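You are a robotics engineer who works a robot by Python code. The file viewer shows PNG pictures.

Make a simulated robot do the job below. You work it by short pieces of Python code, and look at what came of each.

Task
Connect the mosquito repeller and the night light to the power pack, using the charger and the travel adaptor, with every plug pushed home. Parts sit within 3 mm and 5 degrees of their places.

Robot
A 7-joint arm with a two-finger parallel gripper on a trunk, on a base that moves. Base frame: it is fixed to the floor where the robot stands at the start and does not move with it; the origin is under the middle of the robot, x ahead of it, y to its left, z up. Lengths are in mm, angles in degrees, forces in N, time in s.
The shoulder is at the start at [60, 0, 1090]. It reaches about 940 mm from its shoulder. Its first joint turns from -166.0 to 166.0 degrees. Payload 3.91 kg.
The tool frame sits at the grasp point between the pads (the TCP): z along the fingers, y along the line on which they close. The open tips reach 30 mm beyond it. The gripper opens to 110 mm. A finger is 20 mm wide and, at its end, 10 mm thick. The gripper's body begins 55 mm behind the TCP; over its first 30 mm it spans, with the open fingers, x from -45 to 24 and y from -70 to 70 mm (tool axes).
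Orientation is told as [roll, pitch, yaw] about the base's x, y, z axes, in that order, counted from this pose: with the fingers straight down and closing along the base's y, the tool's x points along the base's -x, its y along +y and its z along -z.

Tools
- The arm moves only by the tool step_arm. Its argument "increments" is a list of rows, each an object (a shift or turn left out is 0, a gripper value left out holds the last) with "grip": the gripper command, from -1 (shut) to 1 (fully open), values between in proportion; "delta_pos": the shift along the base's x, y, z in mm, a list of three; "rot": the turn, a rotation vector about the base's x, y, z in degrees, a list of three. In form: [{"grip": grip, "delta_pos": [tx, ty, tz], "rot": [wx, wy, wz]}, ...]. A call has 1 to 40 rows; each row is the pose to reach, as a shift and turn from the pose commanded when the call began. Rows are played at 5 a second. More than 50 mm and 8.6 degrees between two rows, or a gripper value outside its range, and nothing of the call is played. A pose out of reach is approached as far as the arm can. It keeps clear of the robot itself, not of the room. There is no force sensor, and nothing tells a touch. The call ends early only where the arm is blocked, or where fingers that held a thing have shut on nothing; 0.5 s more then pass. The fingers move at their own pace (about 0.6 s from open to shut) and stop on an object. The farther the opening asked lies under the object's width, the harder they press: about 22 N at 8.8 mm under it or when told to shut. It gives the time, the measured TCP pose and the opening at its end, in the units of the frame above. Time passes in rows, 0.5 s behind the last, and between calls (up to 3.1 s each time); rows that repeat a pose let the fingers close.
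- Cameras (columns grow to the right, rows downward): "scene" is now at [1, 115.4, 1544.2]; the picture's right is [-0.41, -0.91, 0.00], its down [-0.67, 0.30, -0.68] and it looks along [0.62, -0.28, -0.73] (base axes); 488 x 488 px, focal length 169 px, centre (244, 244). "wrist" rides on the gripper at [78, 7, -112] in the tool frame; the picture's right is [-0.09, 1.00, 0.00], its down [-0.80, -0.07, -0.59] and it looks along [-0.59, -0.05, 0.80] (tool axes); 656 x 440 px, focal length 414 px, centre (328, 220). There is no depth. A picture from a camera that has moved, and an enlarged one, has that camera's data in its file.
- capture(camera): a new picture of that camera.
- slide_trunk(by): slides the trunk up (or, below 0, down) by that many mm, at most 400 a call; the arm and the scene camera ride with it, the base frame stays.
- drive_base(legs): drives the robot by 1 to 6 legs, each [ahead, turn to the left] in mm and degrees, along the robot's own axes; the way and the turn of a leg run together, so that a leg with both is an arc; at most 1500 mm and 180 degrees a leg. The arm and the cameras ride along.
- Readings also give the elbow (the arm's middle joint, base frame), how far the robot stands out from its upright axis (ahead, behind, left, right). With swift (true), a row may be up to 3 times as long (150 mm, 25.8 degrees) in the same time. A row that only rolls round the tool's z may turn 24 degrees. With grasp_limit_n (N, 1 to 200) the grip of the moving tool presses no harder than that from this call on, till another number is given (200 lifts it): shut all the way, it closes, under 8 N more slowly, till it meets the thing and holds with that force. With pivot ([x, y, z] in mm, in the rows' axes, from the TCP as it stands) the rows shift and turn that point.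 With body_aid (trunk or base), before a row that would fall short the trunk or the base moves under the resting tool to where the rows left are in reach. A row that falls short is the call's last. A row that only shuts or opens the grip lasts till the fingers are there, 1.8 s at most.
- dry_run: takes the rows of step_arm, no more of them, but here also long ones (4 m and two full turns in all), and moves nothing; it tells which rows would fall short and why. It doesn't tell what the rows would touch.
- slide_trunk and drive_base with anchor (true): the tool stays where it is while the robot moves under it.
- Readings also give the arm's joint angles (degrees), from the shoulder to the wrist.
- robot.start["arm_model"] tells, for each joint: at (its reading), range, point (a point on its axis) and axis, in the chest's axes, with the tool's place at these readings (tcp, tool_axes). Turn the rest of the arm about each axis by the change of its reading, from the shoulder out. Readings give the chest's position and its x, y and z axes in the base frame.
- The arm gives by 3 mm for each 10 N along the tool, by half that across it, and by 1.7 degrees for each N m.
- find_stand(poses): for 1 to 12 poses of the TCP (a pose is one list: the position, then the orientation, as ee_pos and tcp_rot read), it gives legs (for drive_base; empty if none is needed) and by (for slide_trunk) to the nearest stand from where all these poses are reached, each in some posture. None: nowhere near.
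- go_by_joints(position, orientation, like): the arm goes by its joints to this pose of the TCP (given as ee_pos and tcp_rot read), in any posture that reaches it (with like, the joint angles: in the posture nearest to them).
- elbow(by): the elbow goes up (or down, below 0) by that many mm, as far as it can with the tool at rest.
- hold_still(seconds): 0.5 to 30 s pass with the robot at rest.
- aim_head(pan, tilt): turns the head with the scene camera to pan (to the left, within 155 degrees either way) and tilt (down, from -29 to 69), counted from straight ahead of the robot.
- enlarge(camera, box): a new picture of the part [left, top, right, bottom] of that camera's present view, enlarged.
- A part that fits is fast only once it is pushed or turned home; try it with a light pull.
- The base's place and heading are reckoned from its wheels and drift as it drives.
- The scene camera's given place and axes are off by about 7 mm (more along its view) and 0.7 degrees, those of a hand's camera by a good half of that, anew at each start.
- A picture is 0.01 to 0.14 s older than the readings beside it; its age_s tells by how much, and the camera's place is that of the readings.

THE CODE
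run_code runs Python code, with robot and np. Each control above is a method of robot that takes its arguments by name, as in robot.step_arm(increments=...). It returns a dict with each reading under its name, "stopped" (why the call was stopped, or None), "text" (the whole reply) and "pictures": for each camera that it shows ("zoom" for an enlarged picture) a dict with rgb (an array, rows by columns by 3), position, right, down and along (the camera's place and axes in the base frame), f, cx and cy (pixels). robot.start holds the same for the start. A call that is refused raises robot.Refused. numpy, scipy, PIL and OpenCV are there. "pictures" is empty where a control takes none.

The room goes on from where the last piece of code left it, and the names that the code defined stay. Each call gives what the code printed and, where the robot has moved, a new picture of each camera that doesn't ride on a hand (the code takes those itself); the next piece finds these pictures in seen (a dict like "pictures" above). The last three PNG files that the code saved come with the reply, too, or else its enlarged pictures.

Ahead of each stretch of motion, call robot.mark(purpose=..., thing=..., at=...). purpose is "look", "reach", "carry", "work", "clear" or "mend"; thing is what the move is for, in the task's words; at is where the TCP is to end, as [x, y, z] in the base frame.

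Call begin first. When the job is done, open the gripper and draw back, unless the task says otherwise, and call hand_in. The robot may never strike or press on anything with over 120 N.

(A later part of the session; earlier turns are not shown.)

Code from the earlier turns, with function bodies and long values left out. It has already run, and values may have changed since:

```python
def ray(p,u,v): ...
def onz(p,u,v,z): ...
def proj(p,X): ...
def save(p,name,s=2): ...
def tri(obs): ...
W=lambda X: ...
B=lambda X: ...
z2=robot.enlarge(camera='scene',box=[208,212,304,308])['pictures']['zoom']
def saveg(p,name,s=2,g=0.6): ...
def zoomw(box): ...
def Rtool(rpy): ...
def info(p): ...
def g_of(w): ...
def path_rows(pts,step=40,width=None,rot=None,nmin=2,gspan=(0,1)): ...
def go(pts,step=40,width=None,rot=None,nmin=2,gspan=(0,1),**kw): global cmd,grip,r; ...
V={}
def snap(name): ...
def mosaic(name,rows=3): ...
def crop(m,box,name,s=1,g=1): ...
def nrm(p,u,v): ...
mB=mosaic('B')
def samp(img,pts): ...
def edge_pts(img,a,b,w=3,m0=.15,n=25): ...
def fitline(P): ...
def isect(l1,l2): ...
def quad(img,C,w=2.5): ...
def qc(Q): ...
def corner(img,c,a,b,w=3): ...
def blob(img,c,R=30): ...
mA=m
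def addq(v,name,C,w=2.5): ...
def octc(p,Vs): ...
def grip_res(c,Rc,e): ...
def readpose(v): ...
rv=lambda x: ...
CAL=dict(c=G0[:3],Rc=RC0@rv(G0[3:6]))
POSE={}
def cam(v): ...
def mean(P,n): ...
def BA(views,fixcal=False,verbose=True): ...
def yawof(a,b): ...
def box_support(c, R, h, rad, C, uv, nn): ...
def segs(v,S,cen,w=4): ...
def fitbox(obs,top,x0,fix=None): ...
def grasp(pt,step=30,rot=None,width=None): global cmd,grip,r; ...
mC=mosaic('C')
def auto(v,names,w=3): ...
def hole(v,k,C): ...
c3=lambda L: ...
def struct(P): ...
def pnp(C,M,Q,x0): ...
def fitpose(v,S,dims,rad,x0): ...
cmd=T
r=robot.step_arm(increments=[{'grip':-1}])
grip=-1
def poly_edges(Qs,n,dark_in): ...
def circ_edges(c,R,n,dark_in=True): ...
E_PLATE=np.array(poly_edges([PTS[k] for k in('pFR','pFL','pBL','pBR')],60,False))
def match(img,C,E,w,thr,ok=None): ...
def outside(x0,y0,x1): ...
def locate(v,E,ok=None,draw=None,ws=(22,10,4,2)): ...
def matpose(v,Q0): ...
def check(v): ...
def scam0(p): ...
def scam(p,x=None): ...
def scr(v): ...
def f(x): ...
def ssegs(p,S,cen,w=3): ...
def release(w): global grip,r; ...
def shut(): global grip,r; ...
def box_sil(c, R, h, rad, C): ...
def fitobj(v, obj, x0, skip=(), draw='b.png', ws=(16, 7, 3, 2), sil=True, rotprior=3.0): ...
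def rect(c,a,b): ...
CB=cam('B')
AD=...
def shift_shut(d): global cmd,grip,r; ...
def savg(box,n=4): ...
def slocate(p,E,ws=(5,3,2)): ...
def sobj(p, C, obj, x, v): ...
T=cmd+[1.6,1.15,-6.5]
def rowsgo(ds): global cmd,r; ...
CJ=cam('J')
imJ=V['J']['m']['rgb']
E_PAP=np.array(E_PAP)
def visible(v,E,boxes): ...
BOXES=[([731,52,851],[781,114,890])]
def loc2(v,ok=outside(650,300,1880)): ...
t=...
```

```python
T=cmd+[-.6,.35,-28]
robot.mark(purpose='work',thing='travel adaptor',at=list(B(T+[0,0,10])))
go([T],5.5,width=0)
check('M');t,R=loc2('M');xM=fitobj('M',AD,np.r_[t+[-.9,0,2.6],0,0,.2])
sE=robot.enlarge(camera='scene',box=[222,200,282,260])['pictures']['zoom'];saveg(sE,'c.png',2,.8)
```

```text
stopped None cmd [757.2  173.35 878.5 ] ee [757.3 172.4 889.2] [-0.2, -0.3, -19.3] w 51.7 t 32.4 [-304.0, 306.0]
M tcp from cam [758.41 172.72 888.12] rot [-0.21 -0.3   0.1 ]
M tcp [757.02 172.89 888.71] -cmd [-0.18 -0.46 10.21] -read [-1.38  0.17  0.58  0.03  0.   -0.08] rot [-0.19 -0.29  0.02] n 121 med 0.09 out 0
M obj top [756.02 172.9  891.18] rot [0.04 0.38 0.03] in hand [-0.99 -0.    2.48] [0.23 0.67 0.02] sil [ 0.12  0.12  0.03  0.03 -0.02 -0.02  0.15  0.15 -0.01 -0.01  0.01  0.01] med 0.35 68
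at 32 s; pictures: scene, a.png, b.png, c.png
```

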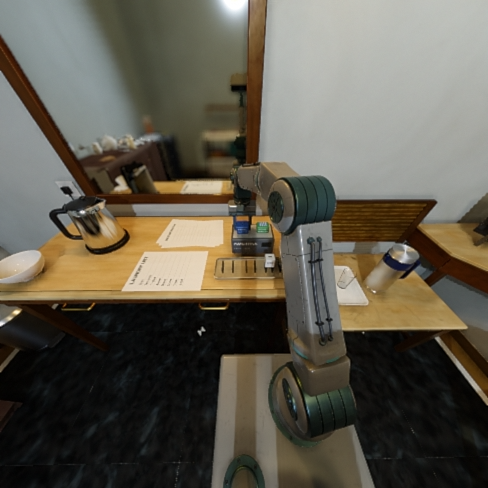

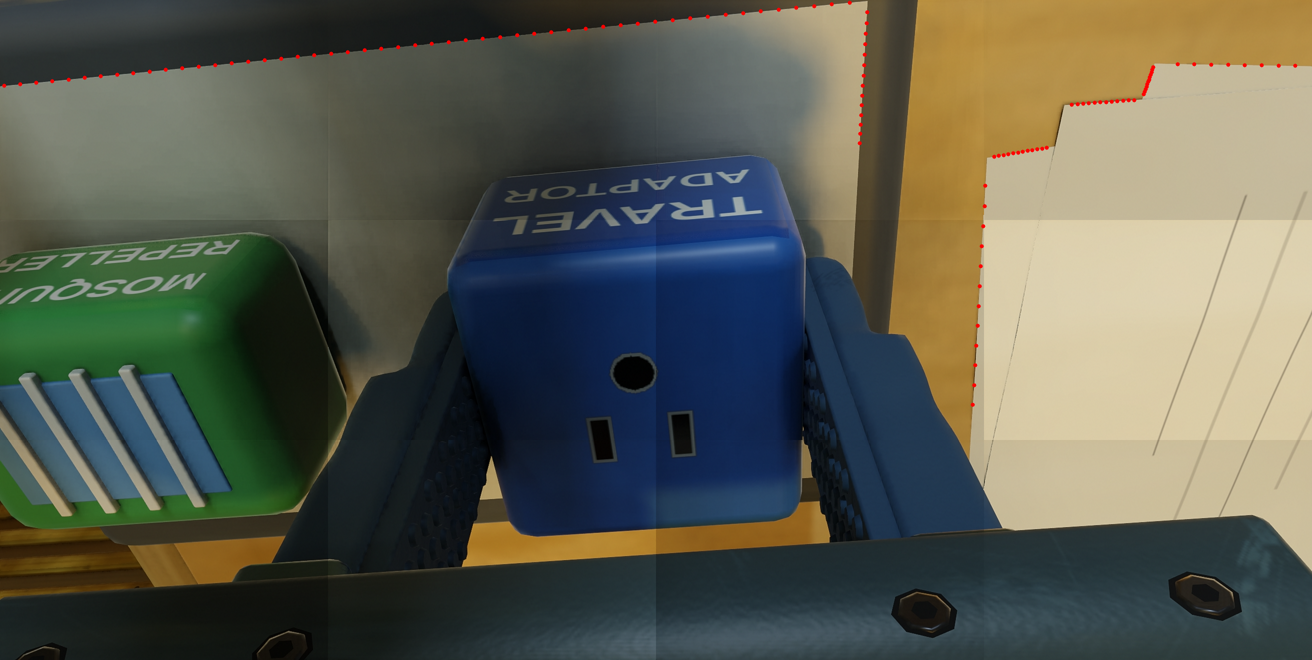

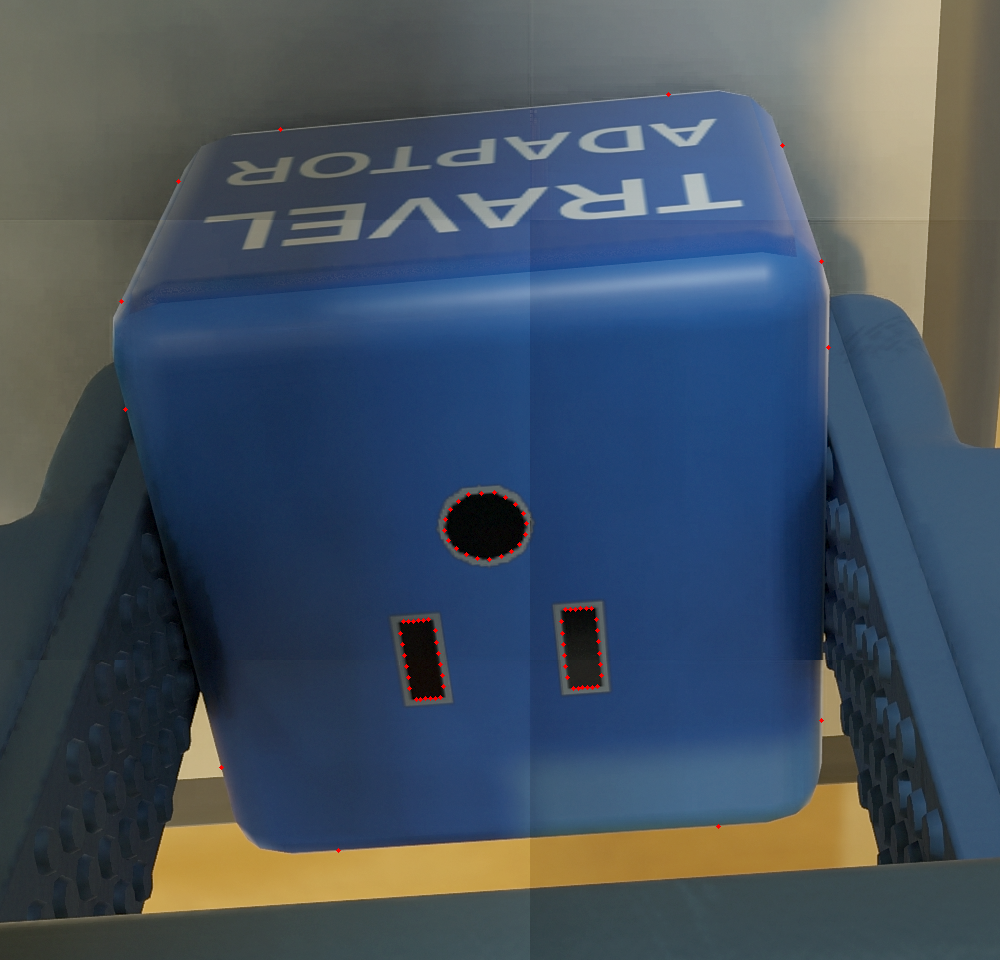

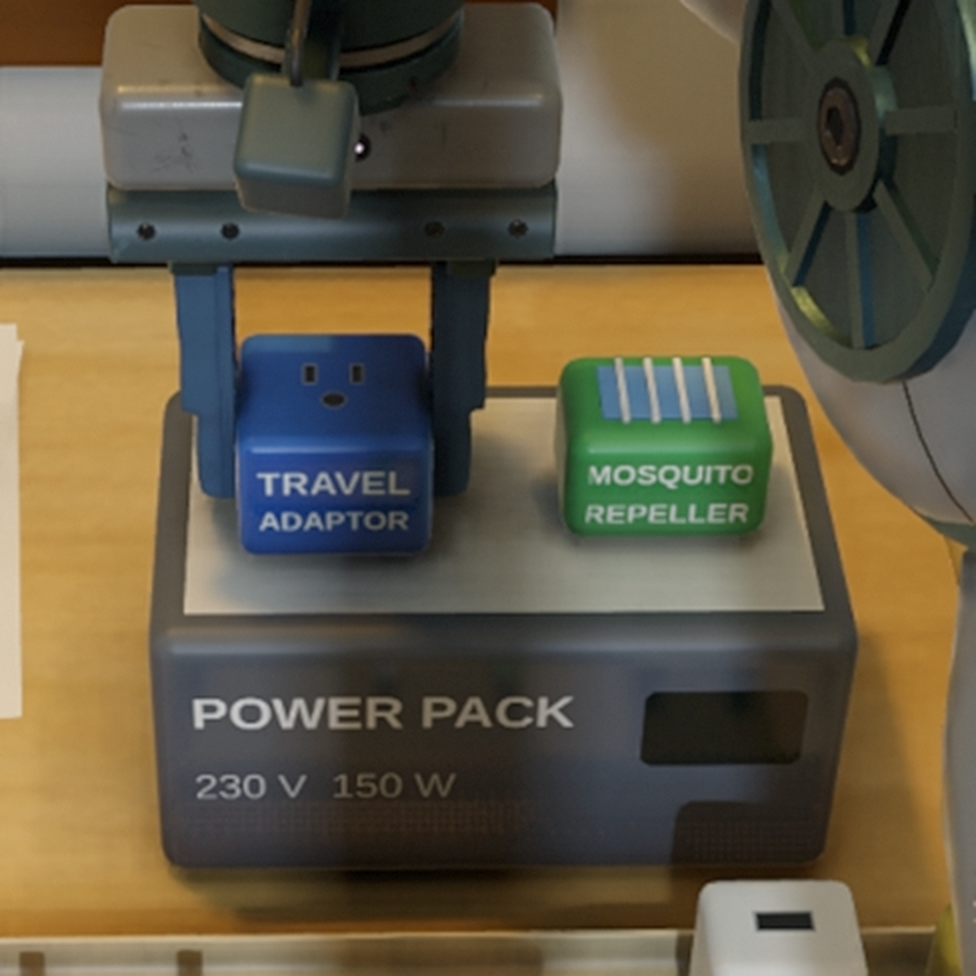

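```python
T=np.array([cmd[0],cmd[1],890.8])
robot.mark(purpose='work',thing='travel adaptor',at=list(B(T)))
go([T],6,width=0)
check('N');t,R=loc2('N');xN=fitobj('N',AD,np.r_[t+[-.9,0,2.6],0,0,.2],draw=None)
# night light geometry from earlier views
Cz=scam(z2)
print('nl top',tri([(cam('A'),433,224),(Cz,781/2,449/2)]))
crop(mA,[300,0,760,360],'b.png',2.5,.7);crop(mC,[0,300,800,1200],'c.png',1,.6)
```

```text
stopped None cmd [757.2  173.35 890.8 ] ee [757.5 172.4 889.1] [-0.2, -0.2, -19.3] w 51.7 t 33.3 [-304.0, 306.0]
N tcp from cam [758.21 174.14 887.61] rot [-0.3  -0.14 -0.01]
N tcp [757.16 172.95 888.61] -cmd [-0.04 -0.4  -2.19] -read [-1.05 -1.19  0.98  0.08 -0.01  0.04] rot [-0.22 -0.15  0.03] n 120 med 0.08 out 0
N obj top [756.24 172.95 890.98] rot [-0.03  0.62  0.  ] in hand [-0.91 -0.01  2.37] [ 0.19  0.77 -0.03] sil [ 0.11  0.11  0.02  0.02 -0.01 -0.01  0.14  0.14 -0.01 -0.01 -0.01 -0.01] med 0.24 68
nl top (array([607.3,   7.8, 839.4]), [np.float64(0.4), np.float64(0.4)])
at 33 s; pictures: scene, a.png, b.png, c.png
```

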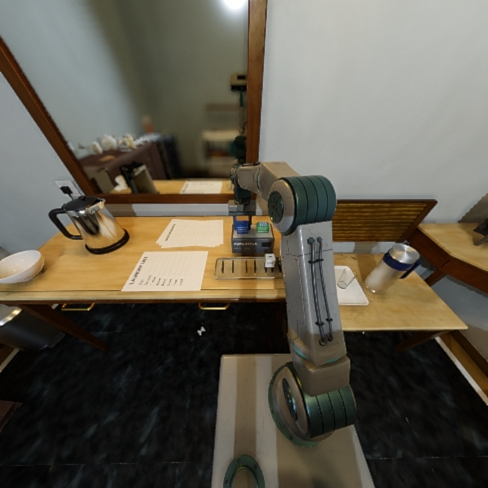

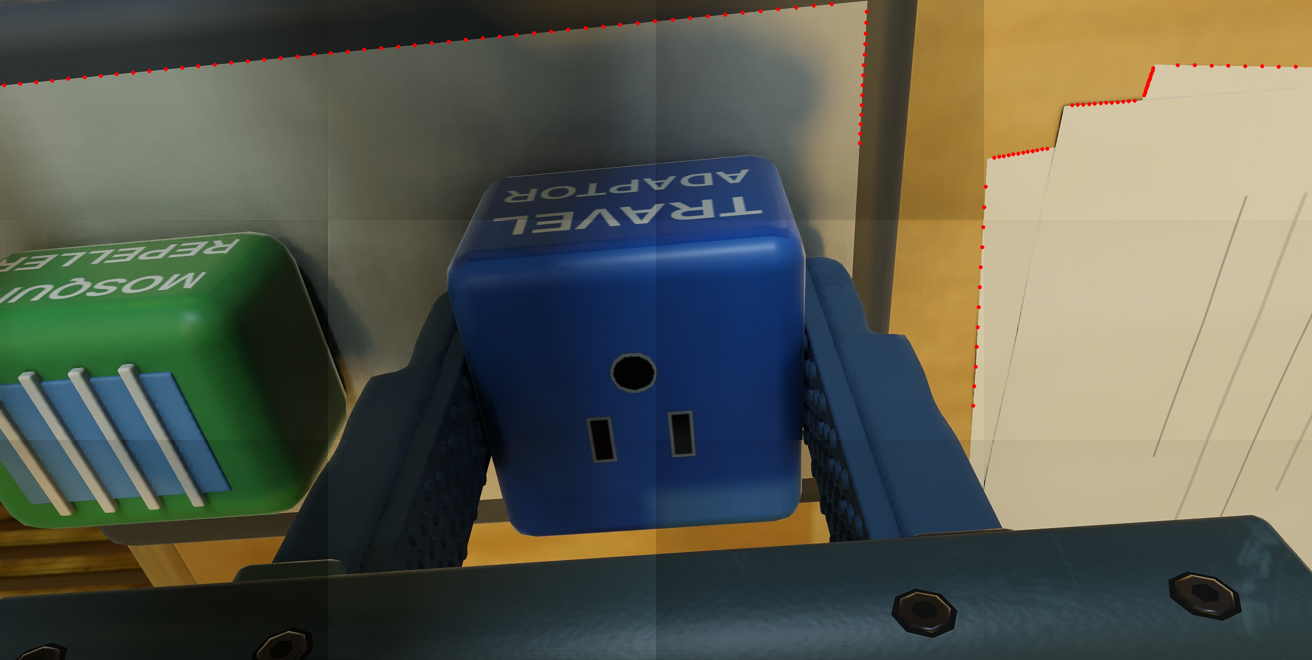

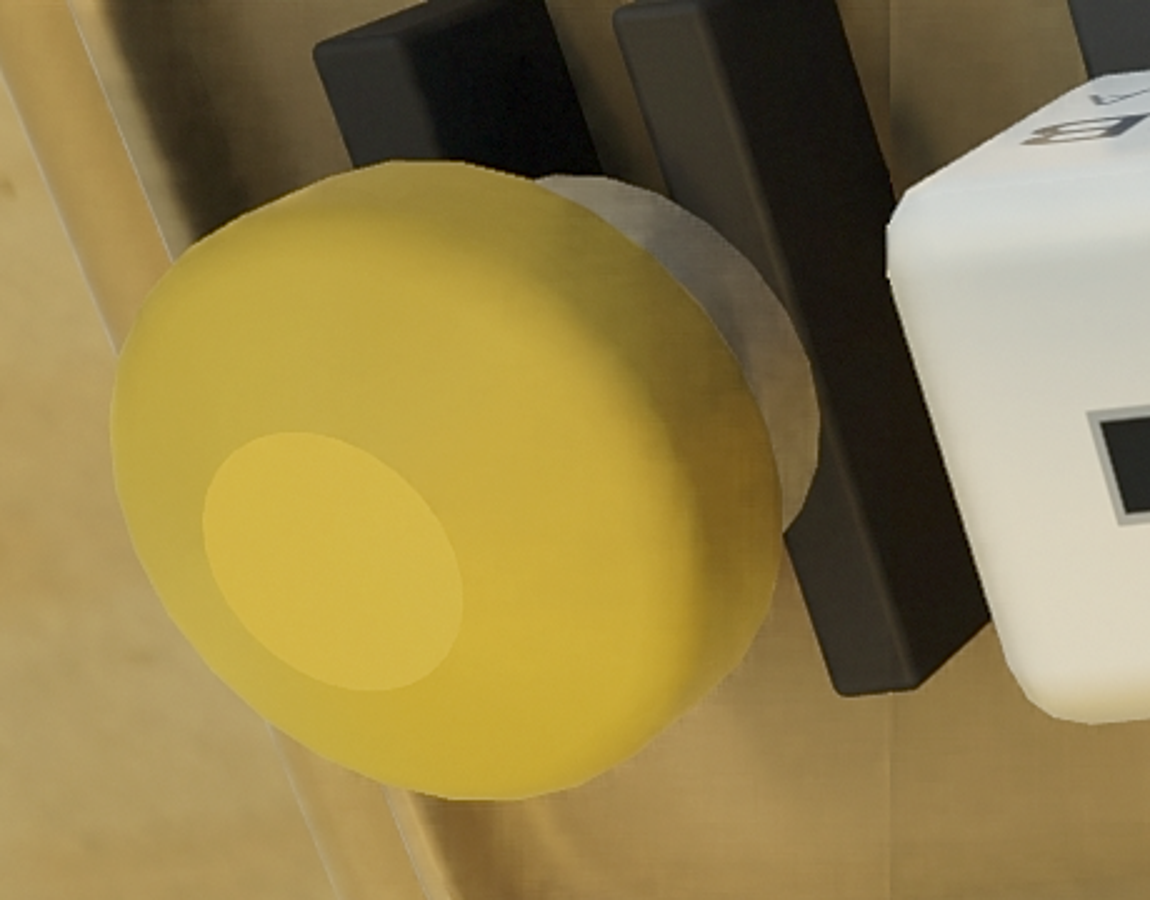

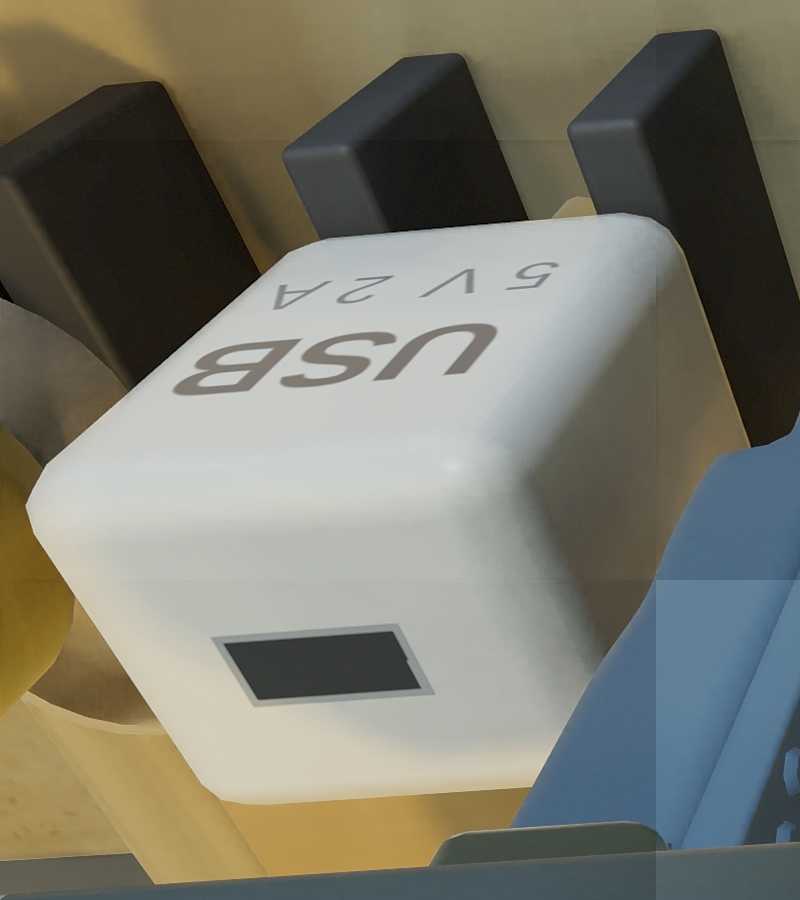

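```python
robot.mark(purpose='clear',thing='travel adaptor',at=list(B(cmd)))
release(66)
robot.mark(purpose='reach',thing='charger',at=list(B([608,65,878])))
go([[757.2,173.3,930],[748,166,950],[618,72,935],[608,65,878]],46,width=47,gspan=(.4,.9),rot=[.15,0,.1])
mO=check('O')
q=np.array([onz(CB,*u,836.3) for u in quad(mB['rgb'],[(510,612),(634,602),(651,649),(530,660)],2)]);print(q.mean(0).round(2),np.linalg.norm(q[0]-q[1]).round(2),np.linalg.norm(q[2]-q[1]).round(2))
CH=dict(dims=[34,38,46],rad=5.05,E=np.array(poly_edges(rect((0,0),5.8,13.5),8,True)))
BOXES.append(([726,144,851],[786,202,894]))
sE=robot.enlarge(camera='scene',box=[215,205,300,290])['pictures']['zoom'];saveg(sE,'c.png',2,.8)
xO=fitobj('O',CH,[607.4,64.7,836.3,0,0,.2],ws=(30,14,6,3,2))
```

```text
None 66.4
stopped None cmd [608.  65. 878.] ee [607.2  65.2 879.8] [0.3, 0.1, -19.3] w 48.4 t 35.9 [-304.0, 306.0]
O tcp from cam [606.05  64.39 878.29] rot [ 0.36  0.12 -0.09]
[607.4   64.69 836.3 ] 13.45 5.7
O obj top [608.09  64.92 834.26] rot [-0.42  0.52 -0.54] in hand [  2.13   0.27 -44.04] [-0.78  0.4  -0.45] sil [ 0.02  0.02  0.01  0.01  0.    0.   -0.01 -0.01 -0.   -0.   -0.15 -0.15] med 0.21 32
at 36 s; pictures: scene, a.png, c.png, b.png
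```

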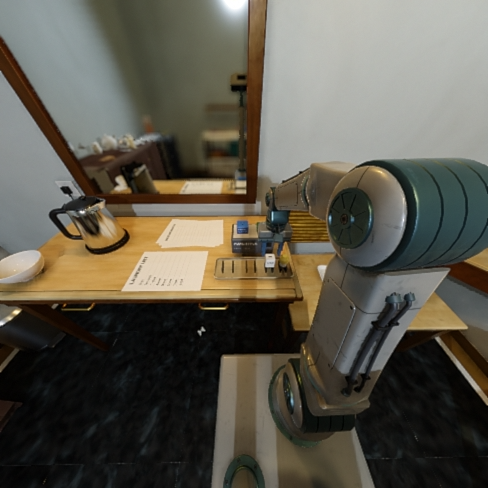

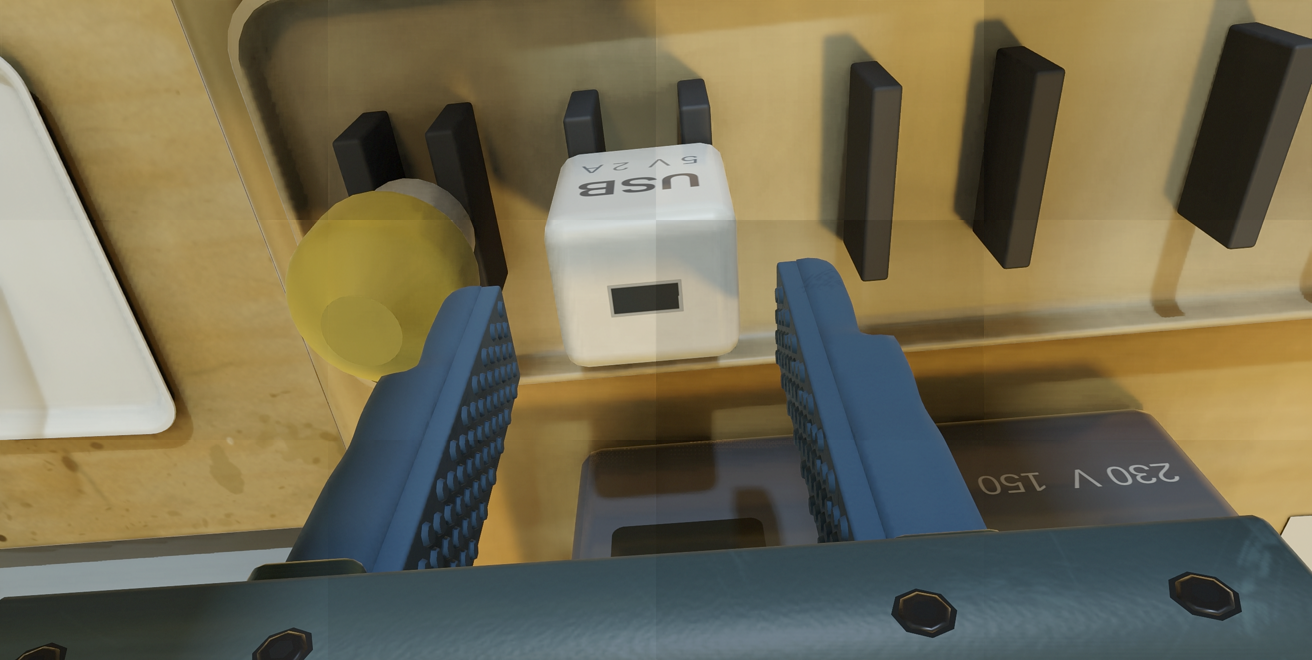

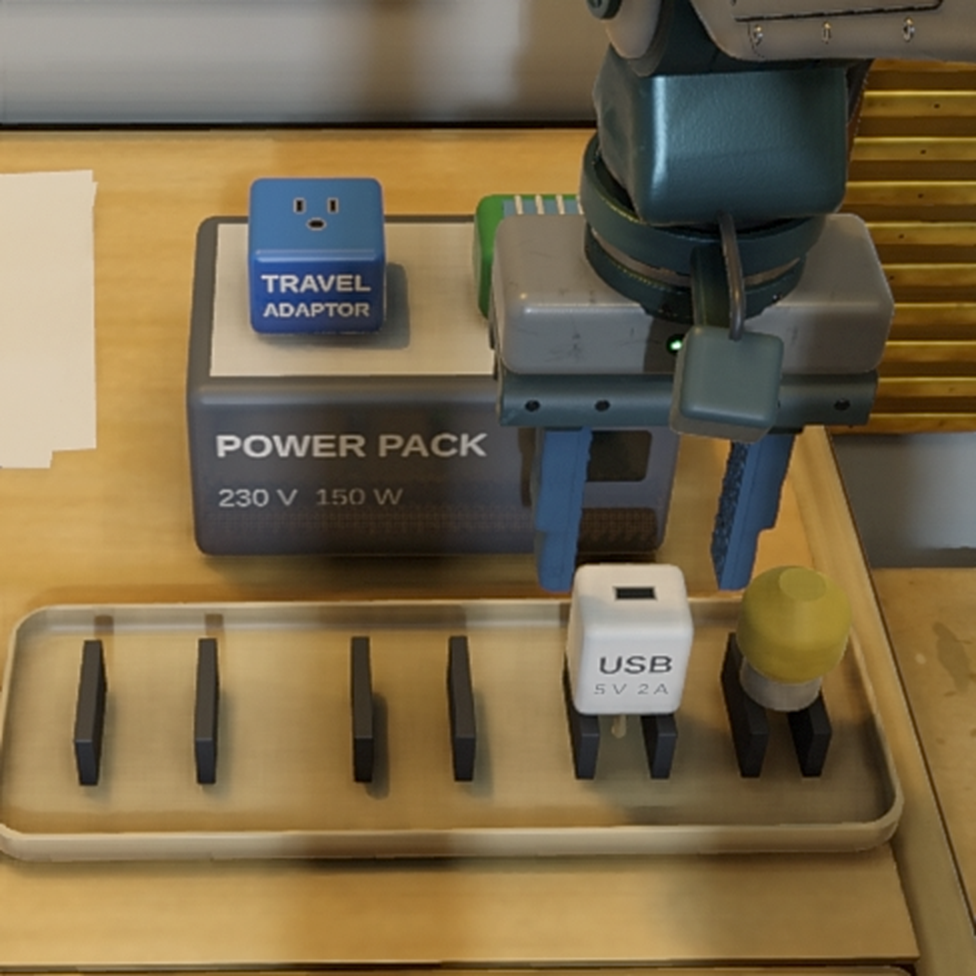

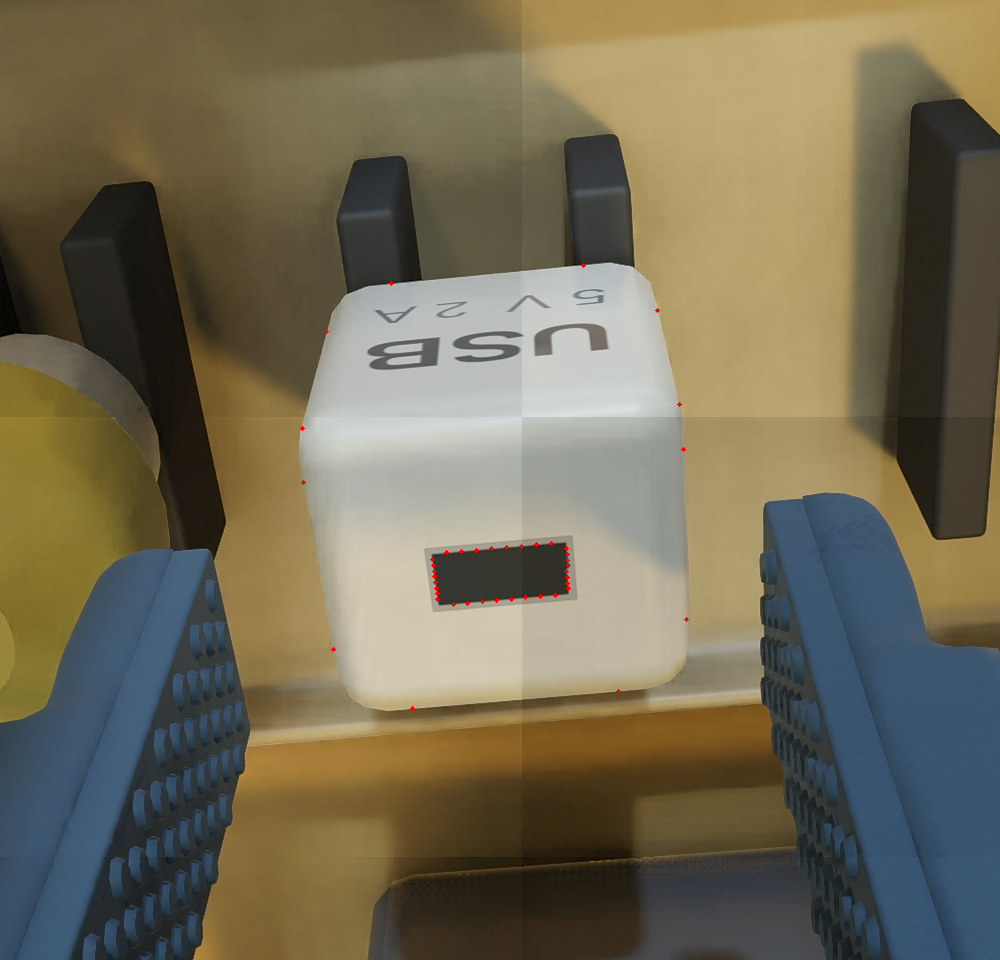

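```python
T=cmd+[.8,1.0,-38.5]
robot.mark(purpose='reach',thing='charger',at=list(B(T)))
go([T],16,width=47,rot=[-.15,0,0])
mP=check('P');t,_=readpose('P')
xP=fitobj('P',CH,[607.6,64.7,835.5,0,0,0],ws=(30,14,6,3,2))
```

```text
stopped None cmd [608.8  66.  839.5] ee [609.9  67.8 839.4] [-0.1, 0.2, -19.2] w 48.4 t 37.2 [-304.0, 306.0]
P tcp from cam [608.93  66.56 839.18] rot [-0.23  0.11  0.08]
P obj top [608.    64.09 835.9 ] rot [0.23 0.53 0.48] in hand [-0.93 -2.45 -3.29] [0.45 0.43 0.41] sil [ 0.1   0.1  -0.03 -0.03  0.    0.    0.01  0.01 -0.06 -0.06  0.01  0.01] med 0.08 32
at 37 s; pictures: scene, a.png, b.png
```

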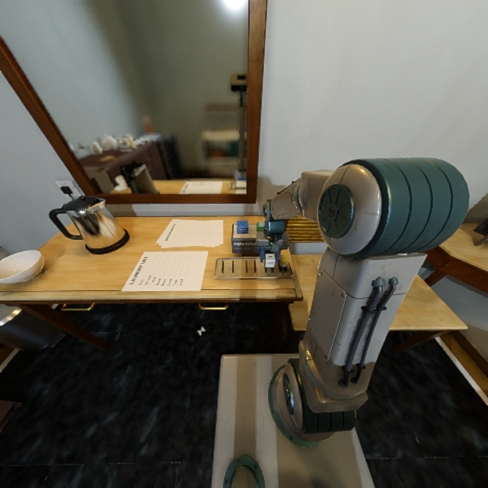

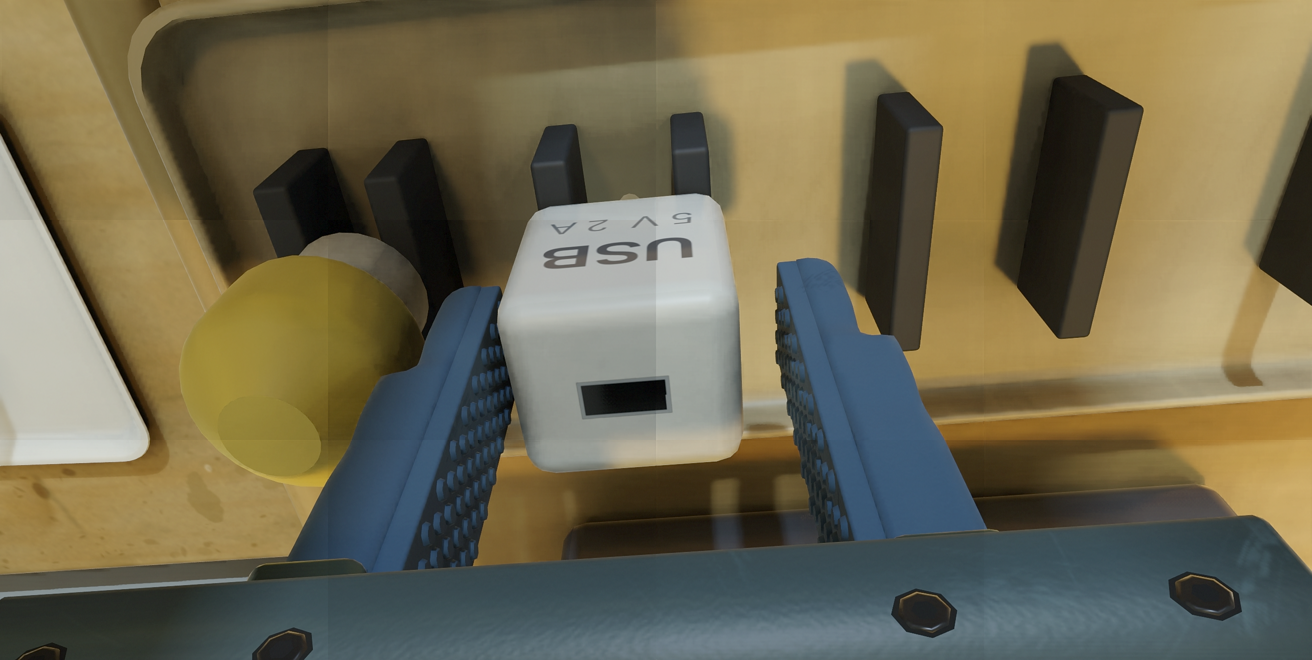

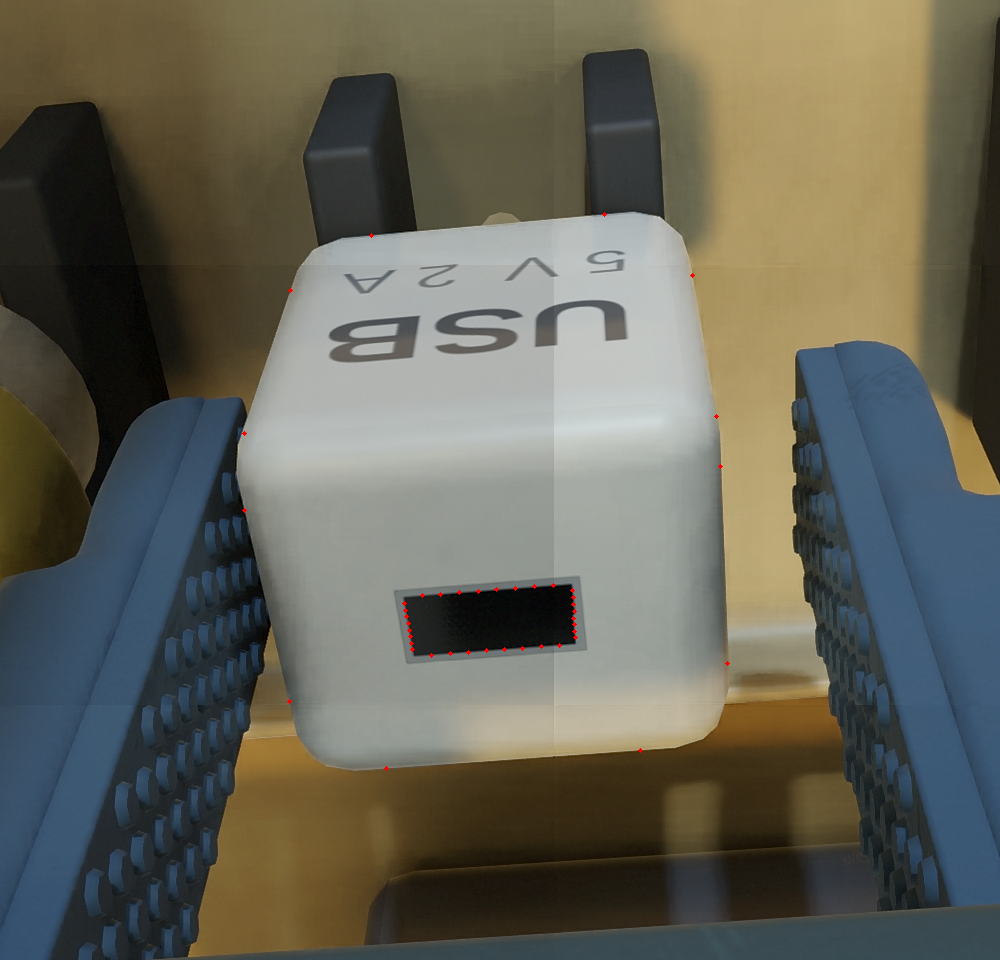

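```python
robot.mark(purpose='reach',thing='charger',at=list(B(cmd+[-.5,-2,0])))
shift_shut(np.array([-.5,-2,0]))
assert 35<r['width']<39
robot.mark(purpose='carry',thing='charger',at=list(B([756.8,173.3,969])))
go([[608.3,64,900],[622,74,992],[746,166,986],[756.8,173.3,969]],32,width=0)
check('Q');t,R=loc2('Q',outside(780,360,1850))
xQ=fitobj('Q',CH,np.r_[t+[-.6,0,-3.3],0,.4,.2])
sE=robot.enlarge(camera='scene',box=[218,192,286,260])['pictures']['zoom'];saveg(sE,'c.png',2,.8)
```

```text
None 37.5
stopped None cmd [756.8 173.3 969. ] ee [757.9 172.5 969.7] [-0.1, 0.2, -19.2] w 37.5 t 41.6 [-304.0, 306.0]
Q tcp from cam [757.3  172.14 968.96] rot [-0.1   0.26  0.14]
Q tcp [757.43 171.88 970.15] -cmd [ 0.63 -1.42  1.15] -read [ 0.12 -0.26  1.19 -0.03 -0.08 -0.06] rot [-0.13  0.18  0.08] n 123 med 0.08 out 0
Q obj top [756.53 171.79 966.8 ] rot [0.31 0.82 0.36] in hand [-0.89 -0.08 -3.35] [0.44 0.64 0.28] sil [ 0.04  0.04 -0.   -0.    0.    0.    0.13  0.13 -0.1  -0.1  -0.   -0.  ] med 0.22 32
at 42 s; pictures: scene, a.png, b.png, c.png
```

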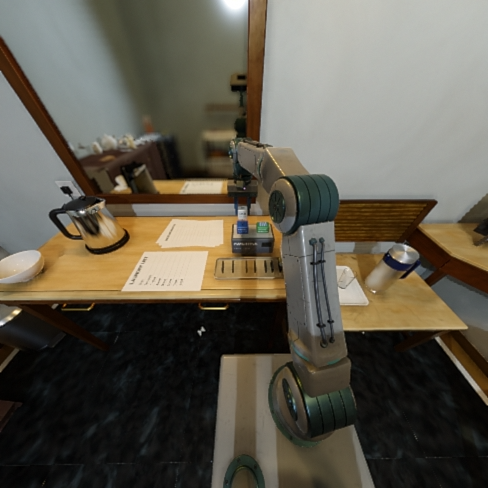

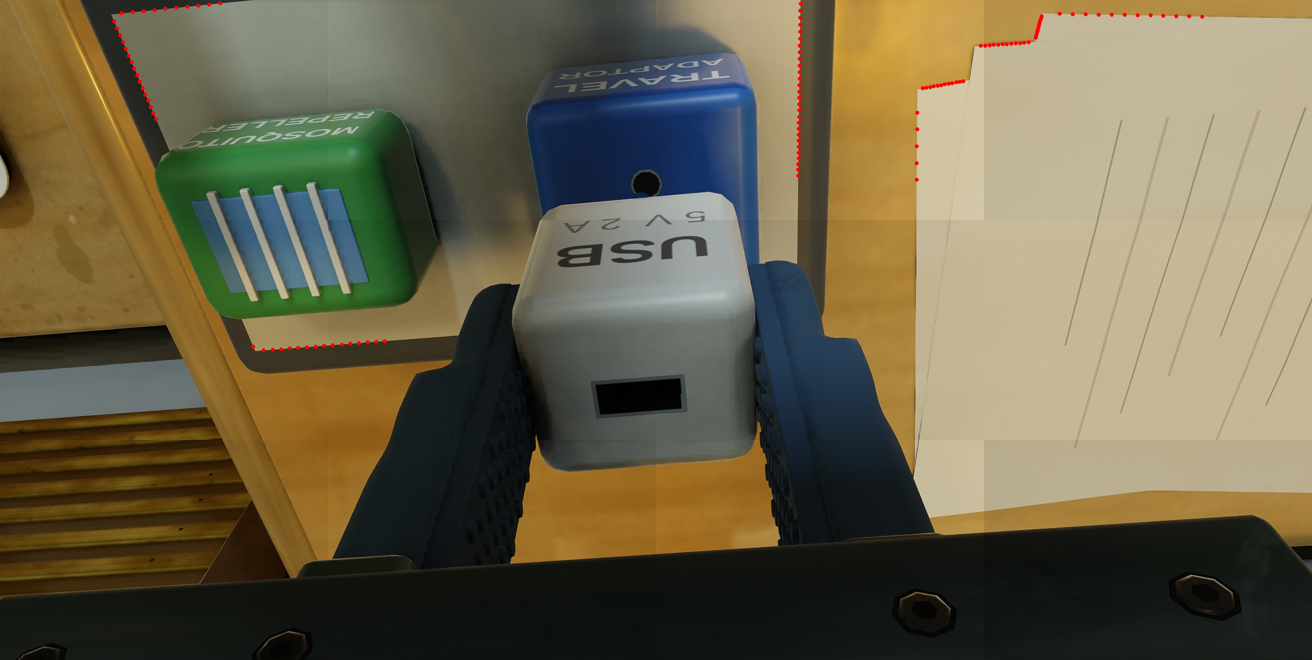

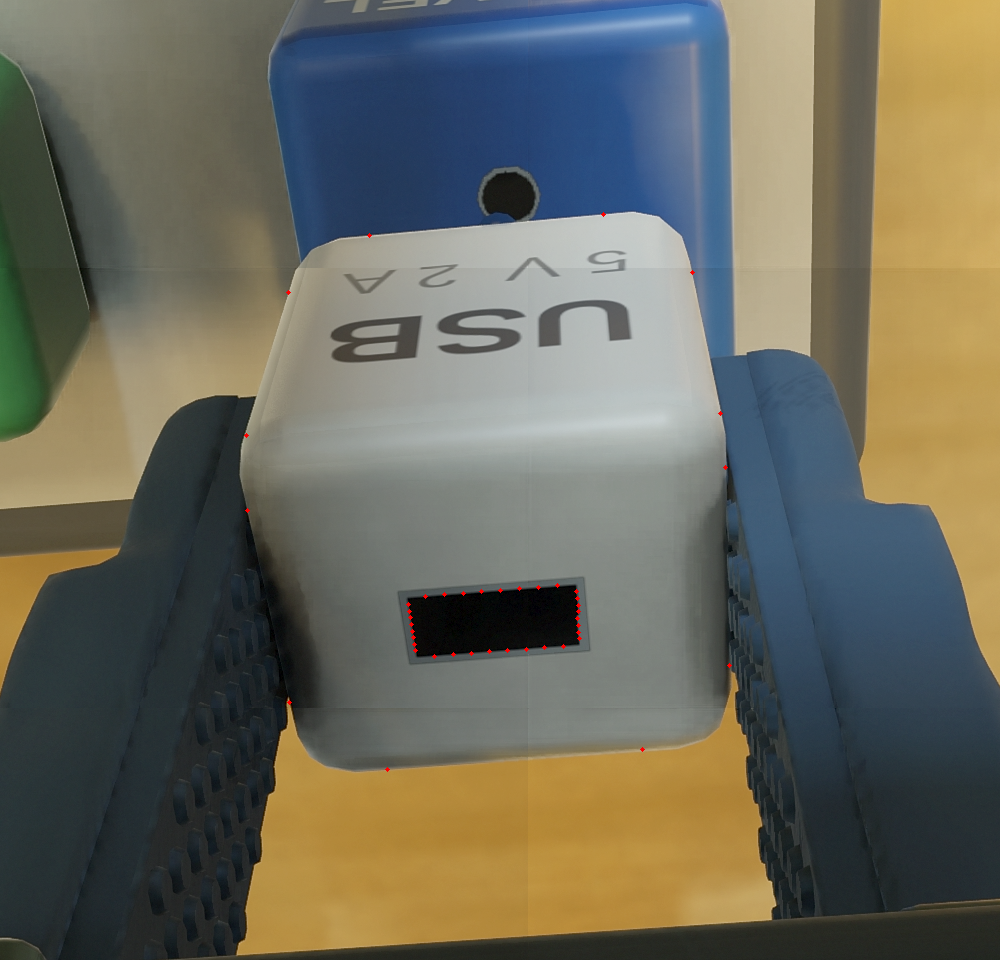

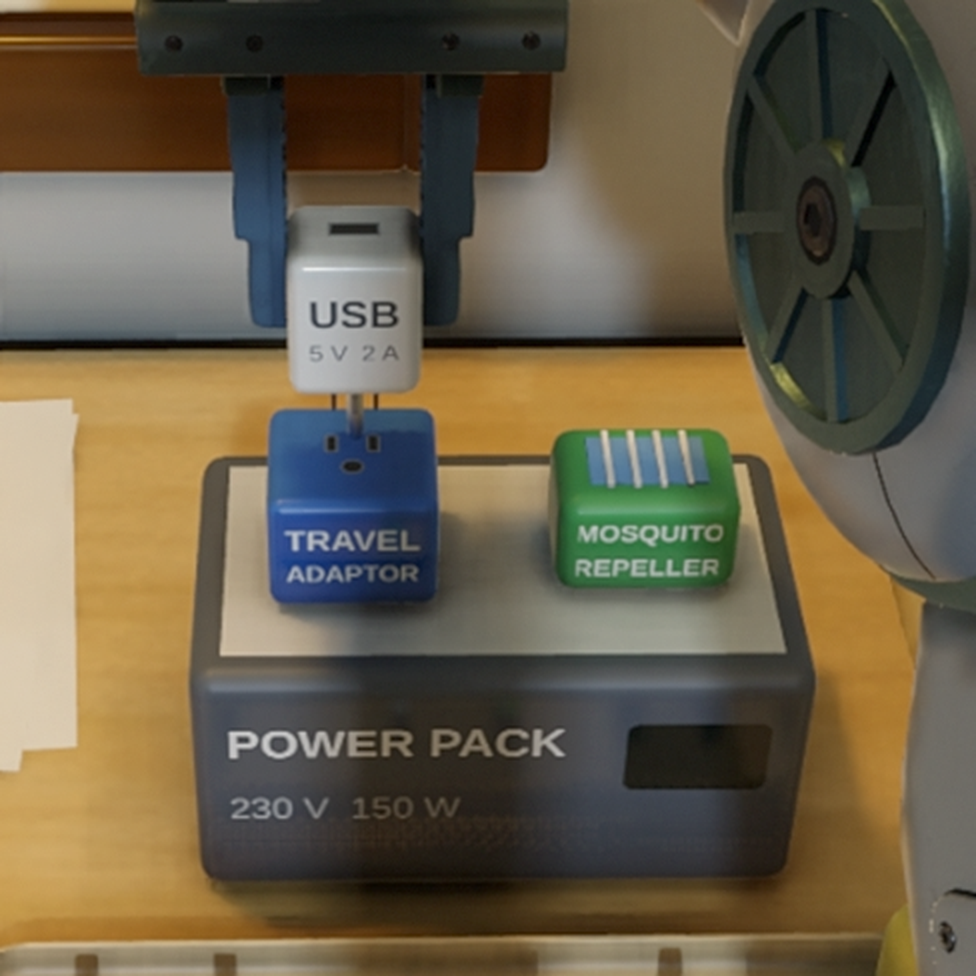

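```python
CQ=cam('Q');imQ=V['Q']['m']['rgb']
print('hole',onz(CQ,1293,368,891.15),'expected',xN[:3]-[7.95,0,0])
for zz in (898,899.3,901):print('pin front',onz(CQ,1283,385,zz))
sQ=savg([232,204,254,226],2);saveg(sQ,'c.png',2,.8)
Cs=slocate(sE,E_PLATE[np.r_[0:120,180:240]]);sobj(sE,Cs,CH,xQ,'Q');sobj(sE,Cs,AD,xN,'N')
Cq=scam(sQ);Cq['position']=Cs['position']
print(tri([(CQ,1283,385),(Cs,355/2,435/2)]))
crop(V['Q']['m'],[1200,310,1380,430],'b.png',5,.6)
```

```text
hole [747.96428109 172.90093165 891.15      ] expected [748.29119262 172.94785042 890.97555627]
pin front [747.42865401 171.91604965 898.        ]
pin front [746.97314814 171.98211316 899.3       ]
pin front [746.37748661 172.06850389 901.        ]
scene cam shift [ 1.72  0.1  -0.62] 0.08
along ray, side [-0.88  0.73] top [756.05 171.86 967.54]
along ray, side [-0.94  0.14] top [755.71 173.02 891.75]
(array([744.9, 172.3, 905.1]), [np.float64(0.1), np.float64(0.1)])
at 42 s; pictures: c.png, b.png
```

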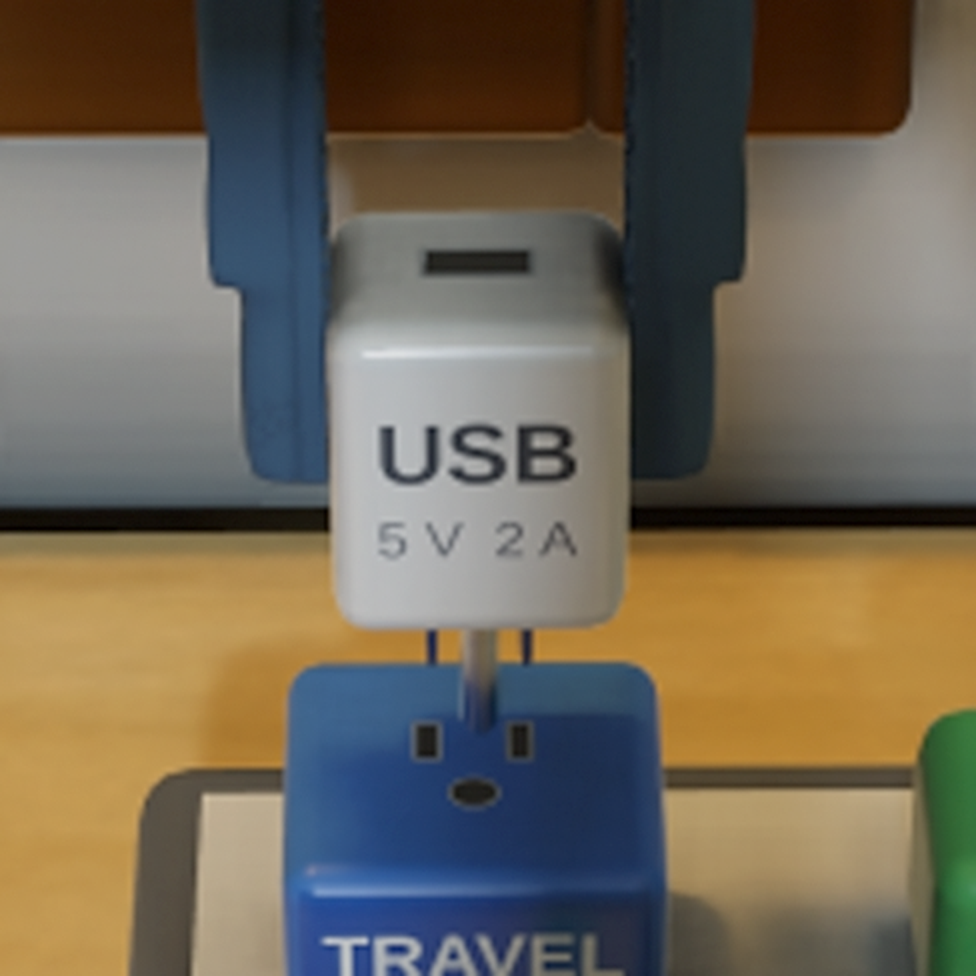

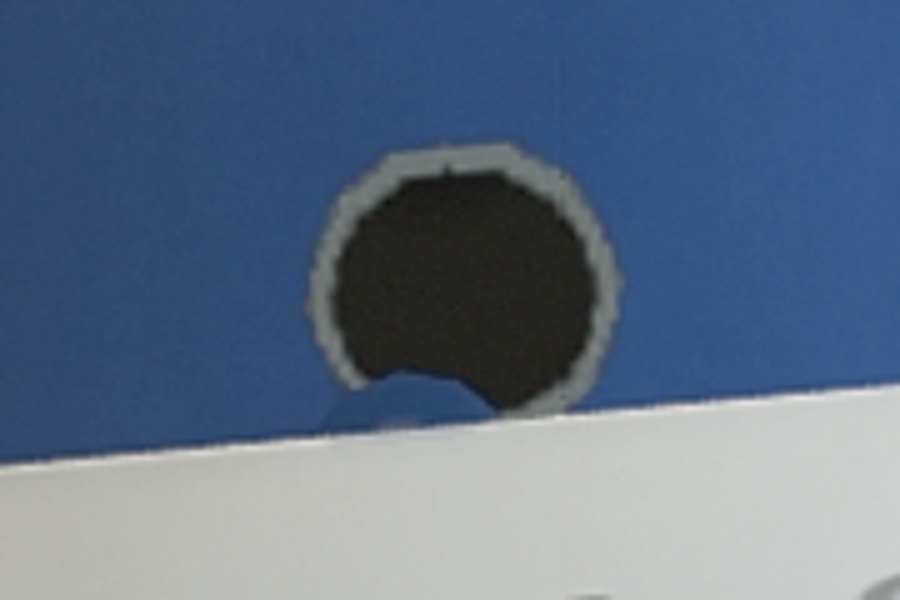

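```python
T=np.array([757.3,173.4,962])
robot.mark(purpose='carry',thing='charger',at=list(B(T)))
go([T],4,width=0)
check('R');t,R=loc2('R',outside(780,360,1850))
xR=fitobj('R',CH,np.r_[t+[-.9,0,-3.3],0,.4,.2],draw=None)
crop(V['R']['m'],[1200,310,1380,430],'b.png',5,.6)
```

```text
stopped None cmd [757.3 173.4 962. ] ee [757.1 172.9 961.9] [-0.1, 0.2, -19.2] w 37.5 t 42.7 [-304.0, 306.0]
R tcp from cam [756.44 171.97 960.65] rot [-0.29  0.21  0.06]
R tcp [756.79 172.22 962.32] -cmd [-0.51 -1.18  0.32] -read [ 0.35  0.25  1.66  0.15 -0.01  0.01] rot [-0.14  0.2   0.07] n 130 med 0.06 out 0
R obj top [755.92 172.13 958.92] rot [0.33 0.85 0.4 ] in hand [-0.86 -0.08 -3.4 ] [0.47 0.65 0.32] sil [ 0.04  0.04 -0.01 -0.01  0.01  0.01  0.07  0.07 -0.11 -0.11 -0.   -0.  ] med 0.24 32
at 43 s; pictures: scene, a.png, b.png
```

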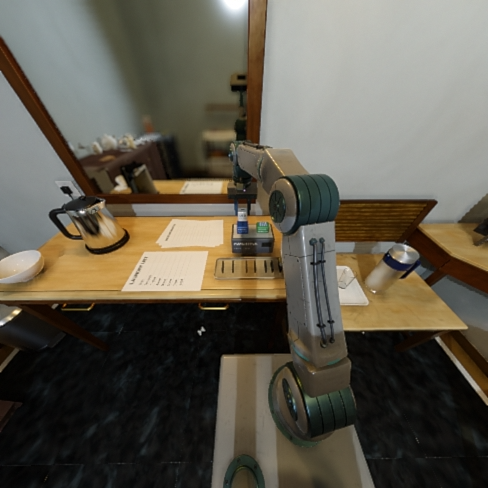

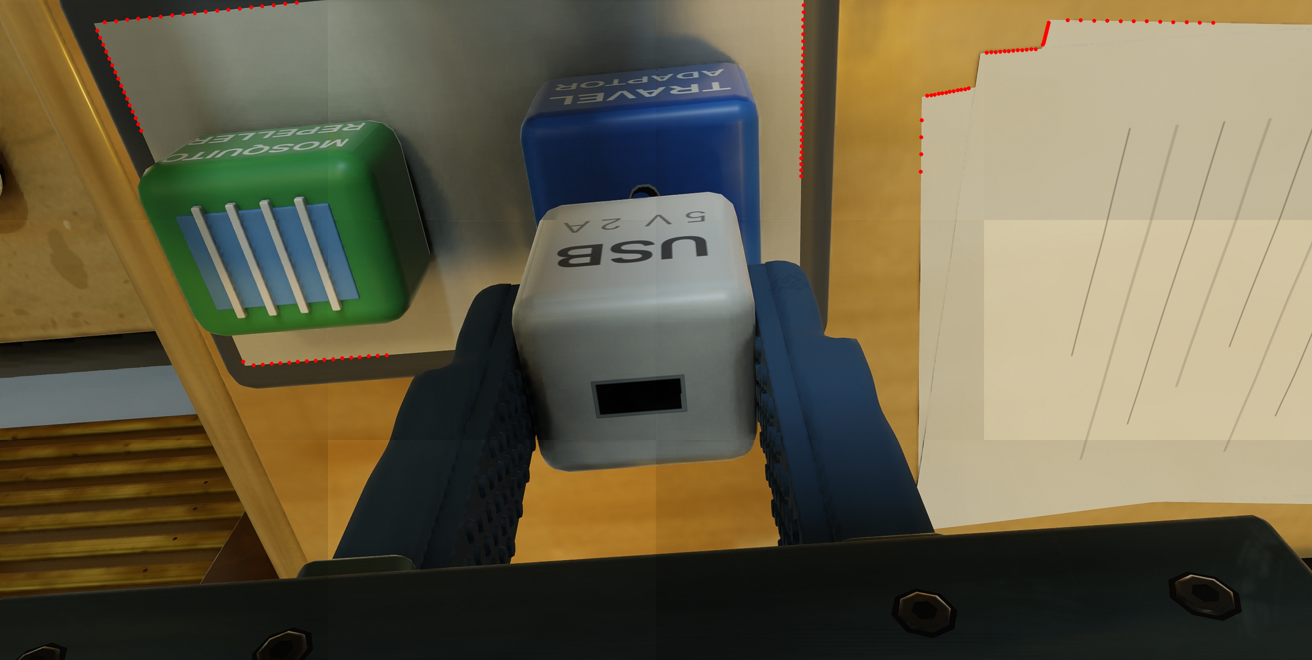

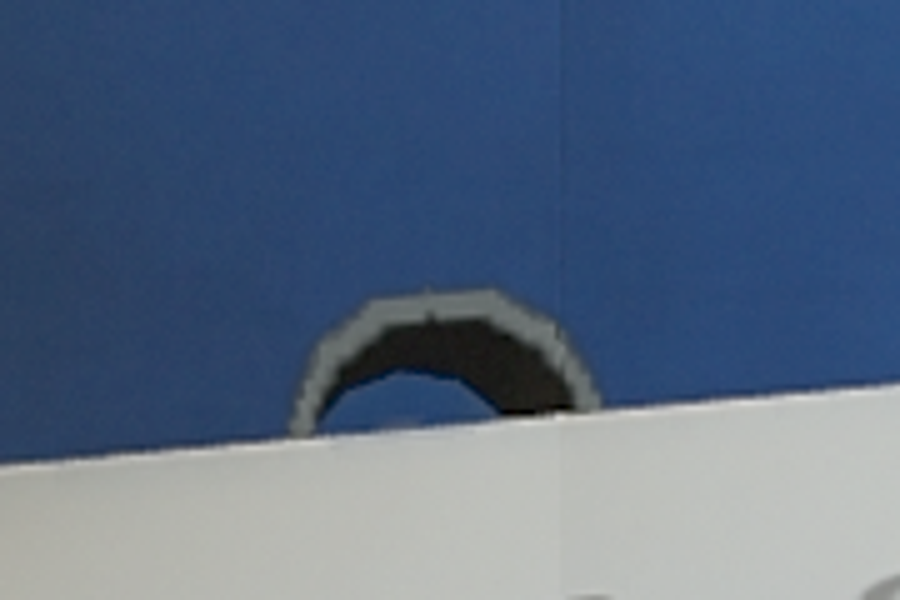

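```python
robot.mark(purpose='work',thing='charger',at=list(B(cmd+[.3,.5,-21.7])))
rowsgo(np.array([[.35,.55,-.8],[.35,.55,-2.5],[.35,.55,-5],[.35,.55,-8.5]]))
check('S');t,R=loc2('S',outside(780,360,1850))
xS=fitobj('S',CH,np.r_[t+[-.9,0,-3.3],0,.4,.2],draw=None)
```

```text
stopped None cmd [757.65 173.95 953.5 ] ee [758.2 173.3 954.8] [-0.4, 0.2, -19.2] w 37.5 t 43.8 [-10.9, 30.1, 7.2, 67.8, -4.0, 82.6, 17.5]
S tcp from cam [758.43 173.65 954.35] rot [-0.35  0.3   0.12]
S tcp [757.74 173.18 955.04] -cmd [ 0.09 -0.77  1.54] -read [-0.69 -0.47  0.7   0.02 -0.09 -0.06] rot [-0.33  0.21  0.07] n 133 med 0.07 out 0
S obj top [756.81 173.09 951.75] rot [0.13 0.81 0.37] in hand [-0.92 -0.08 -3.29] [0.46 0.6  0.31] sil [ 0.04  0.04 -0.   -0.    0.    0.    0.16  0.16 -0.09 -0.09 -0.   -0.  ] med 0.2 32
at 44 s; pictures: scene, a.png
```

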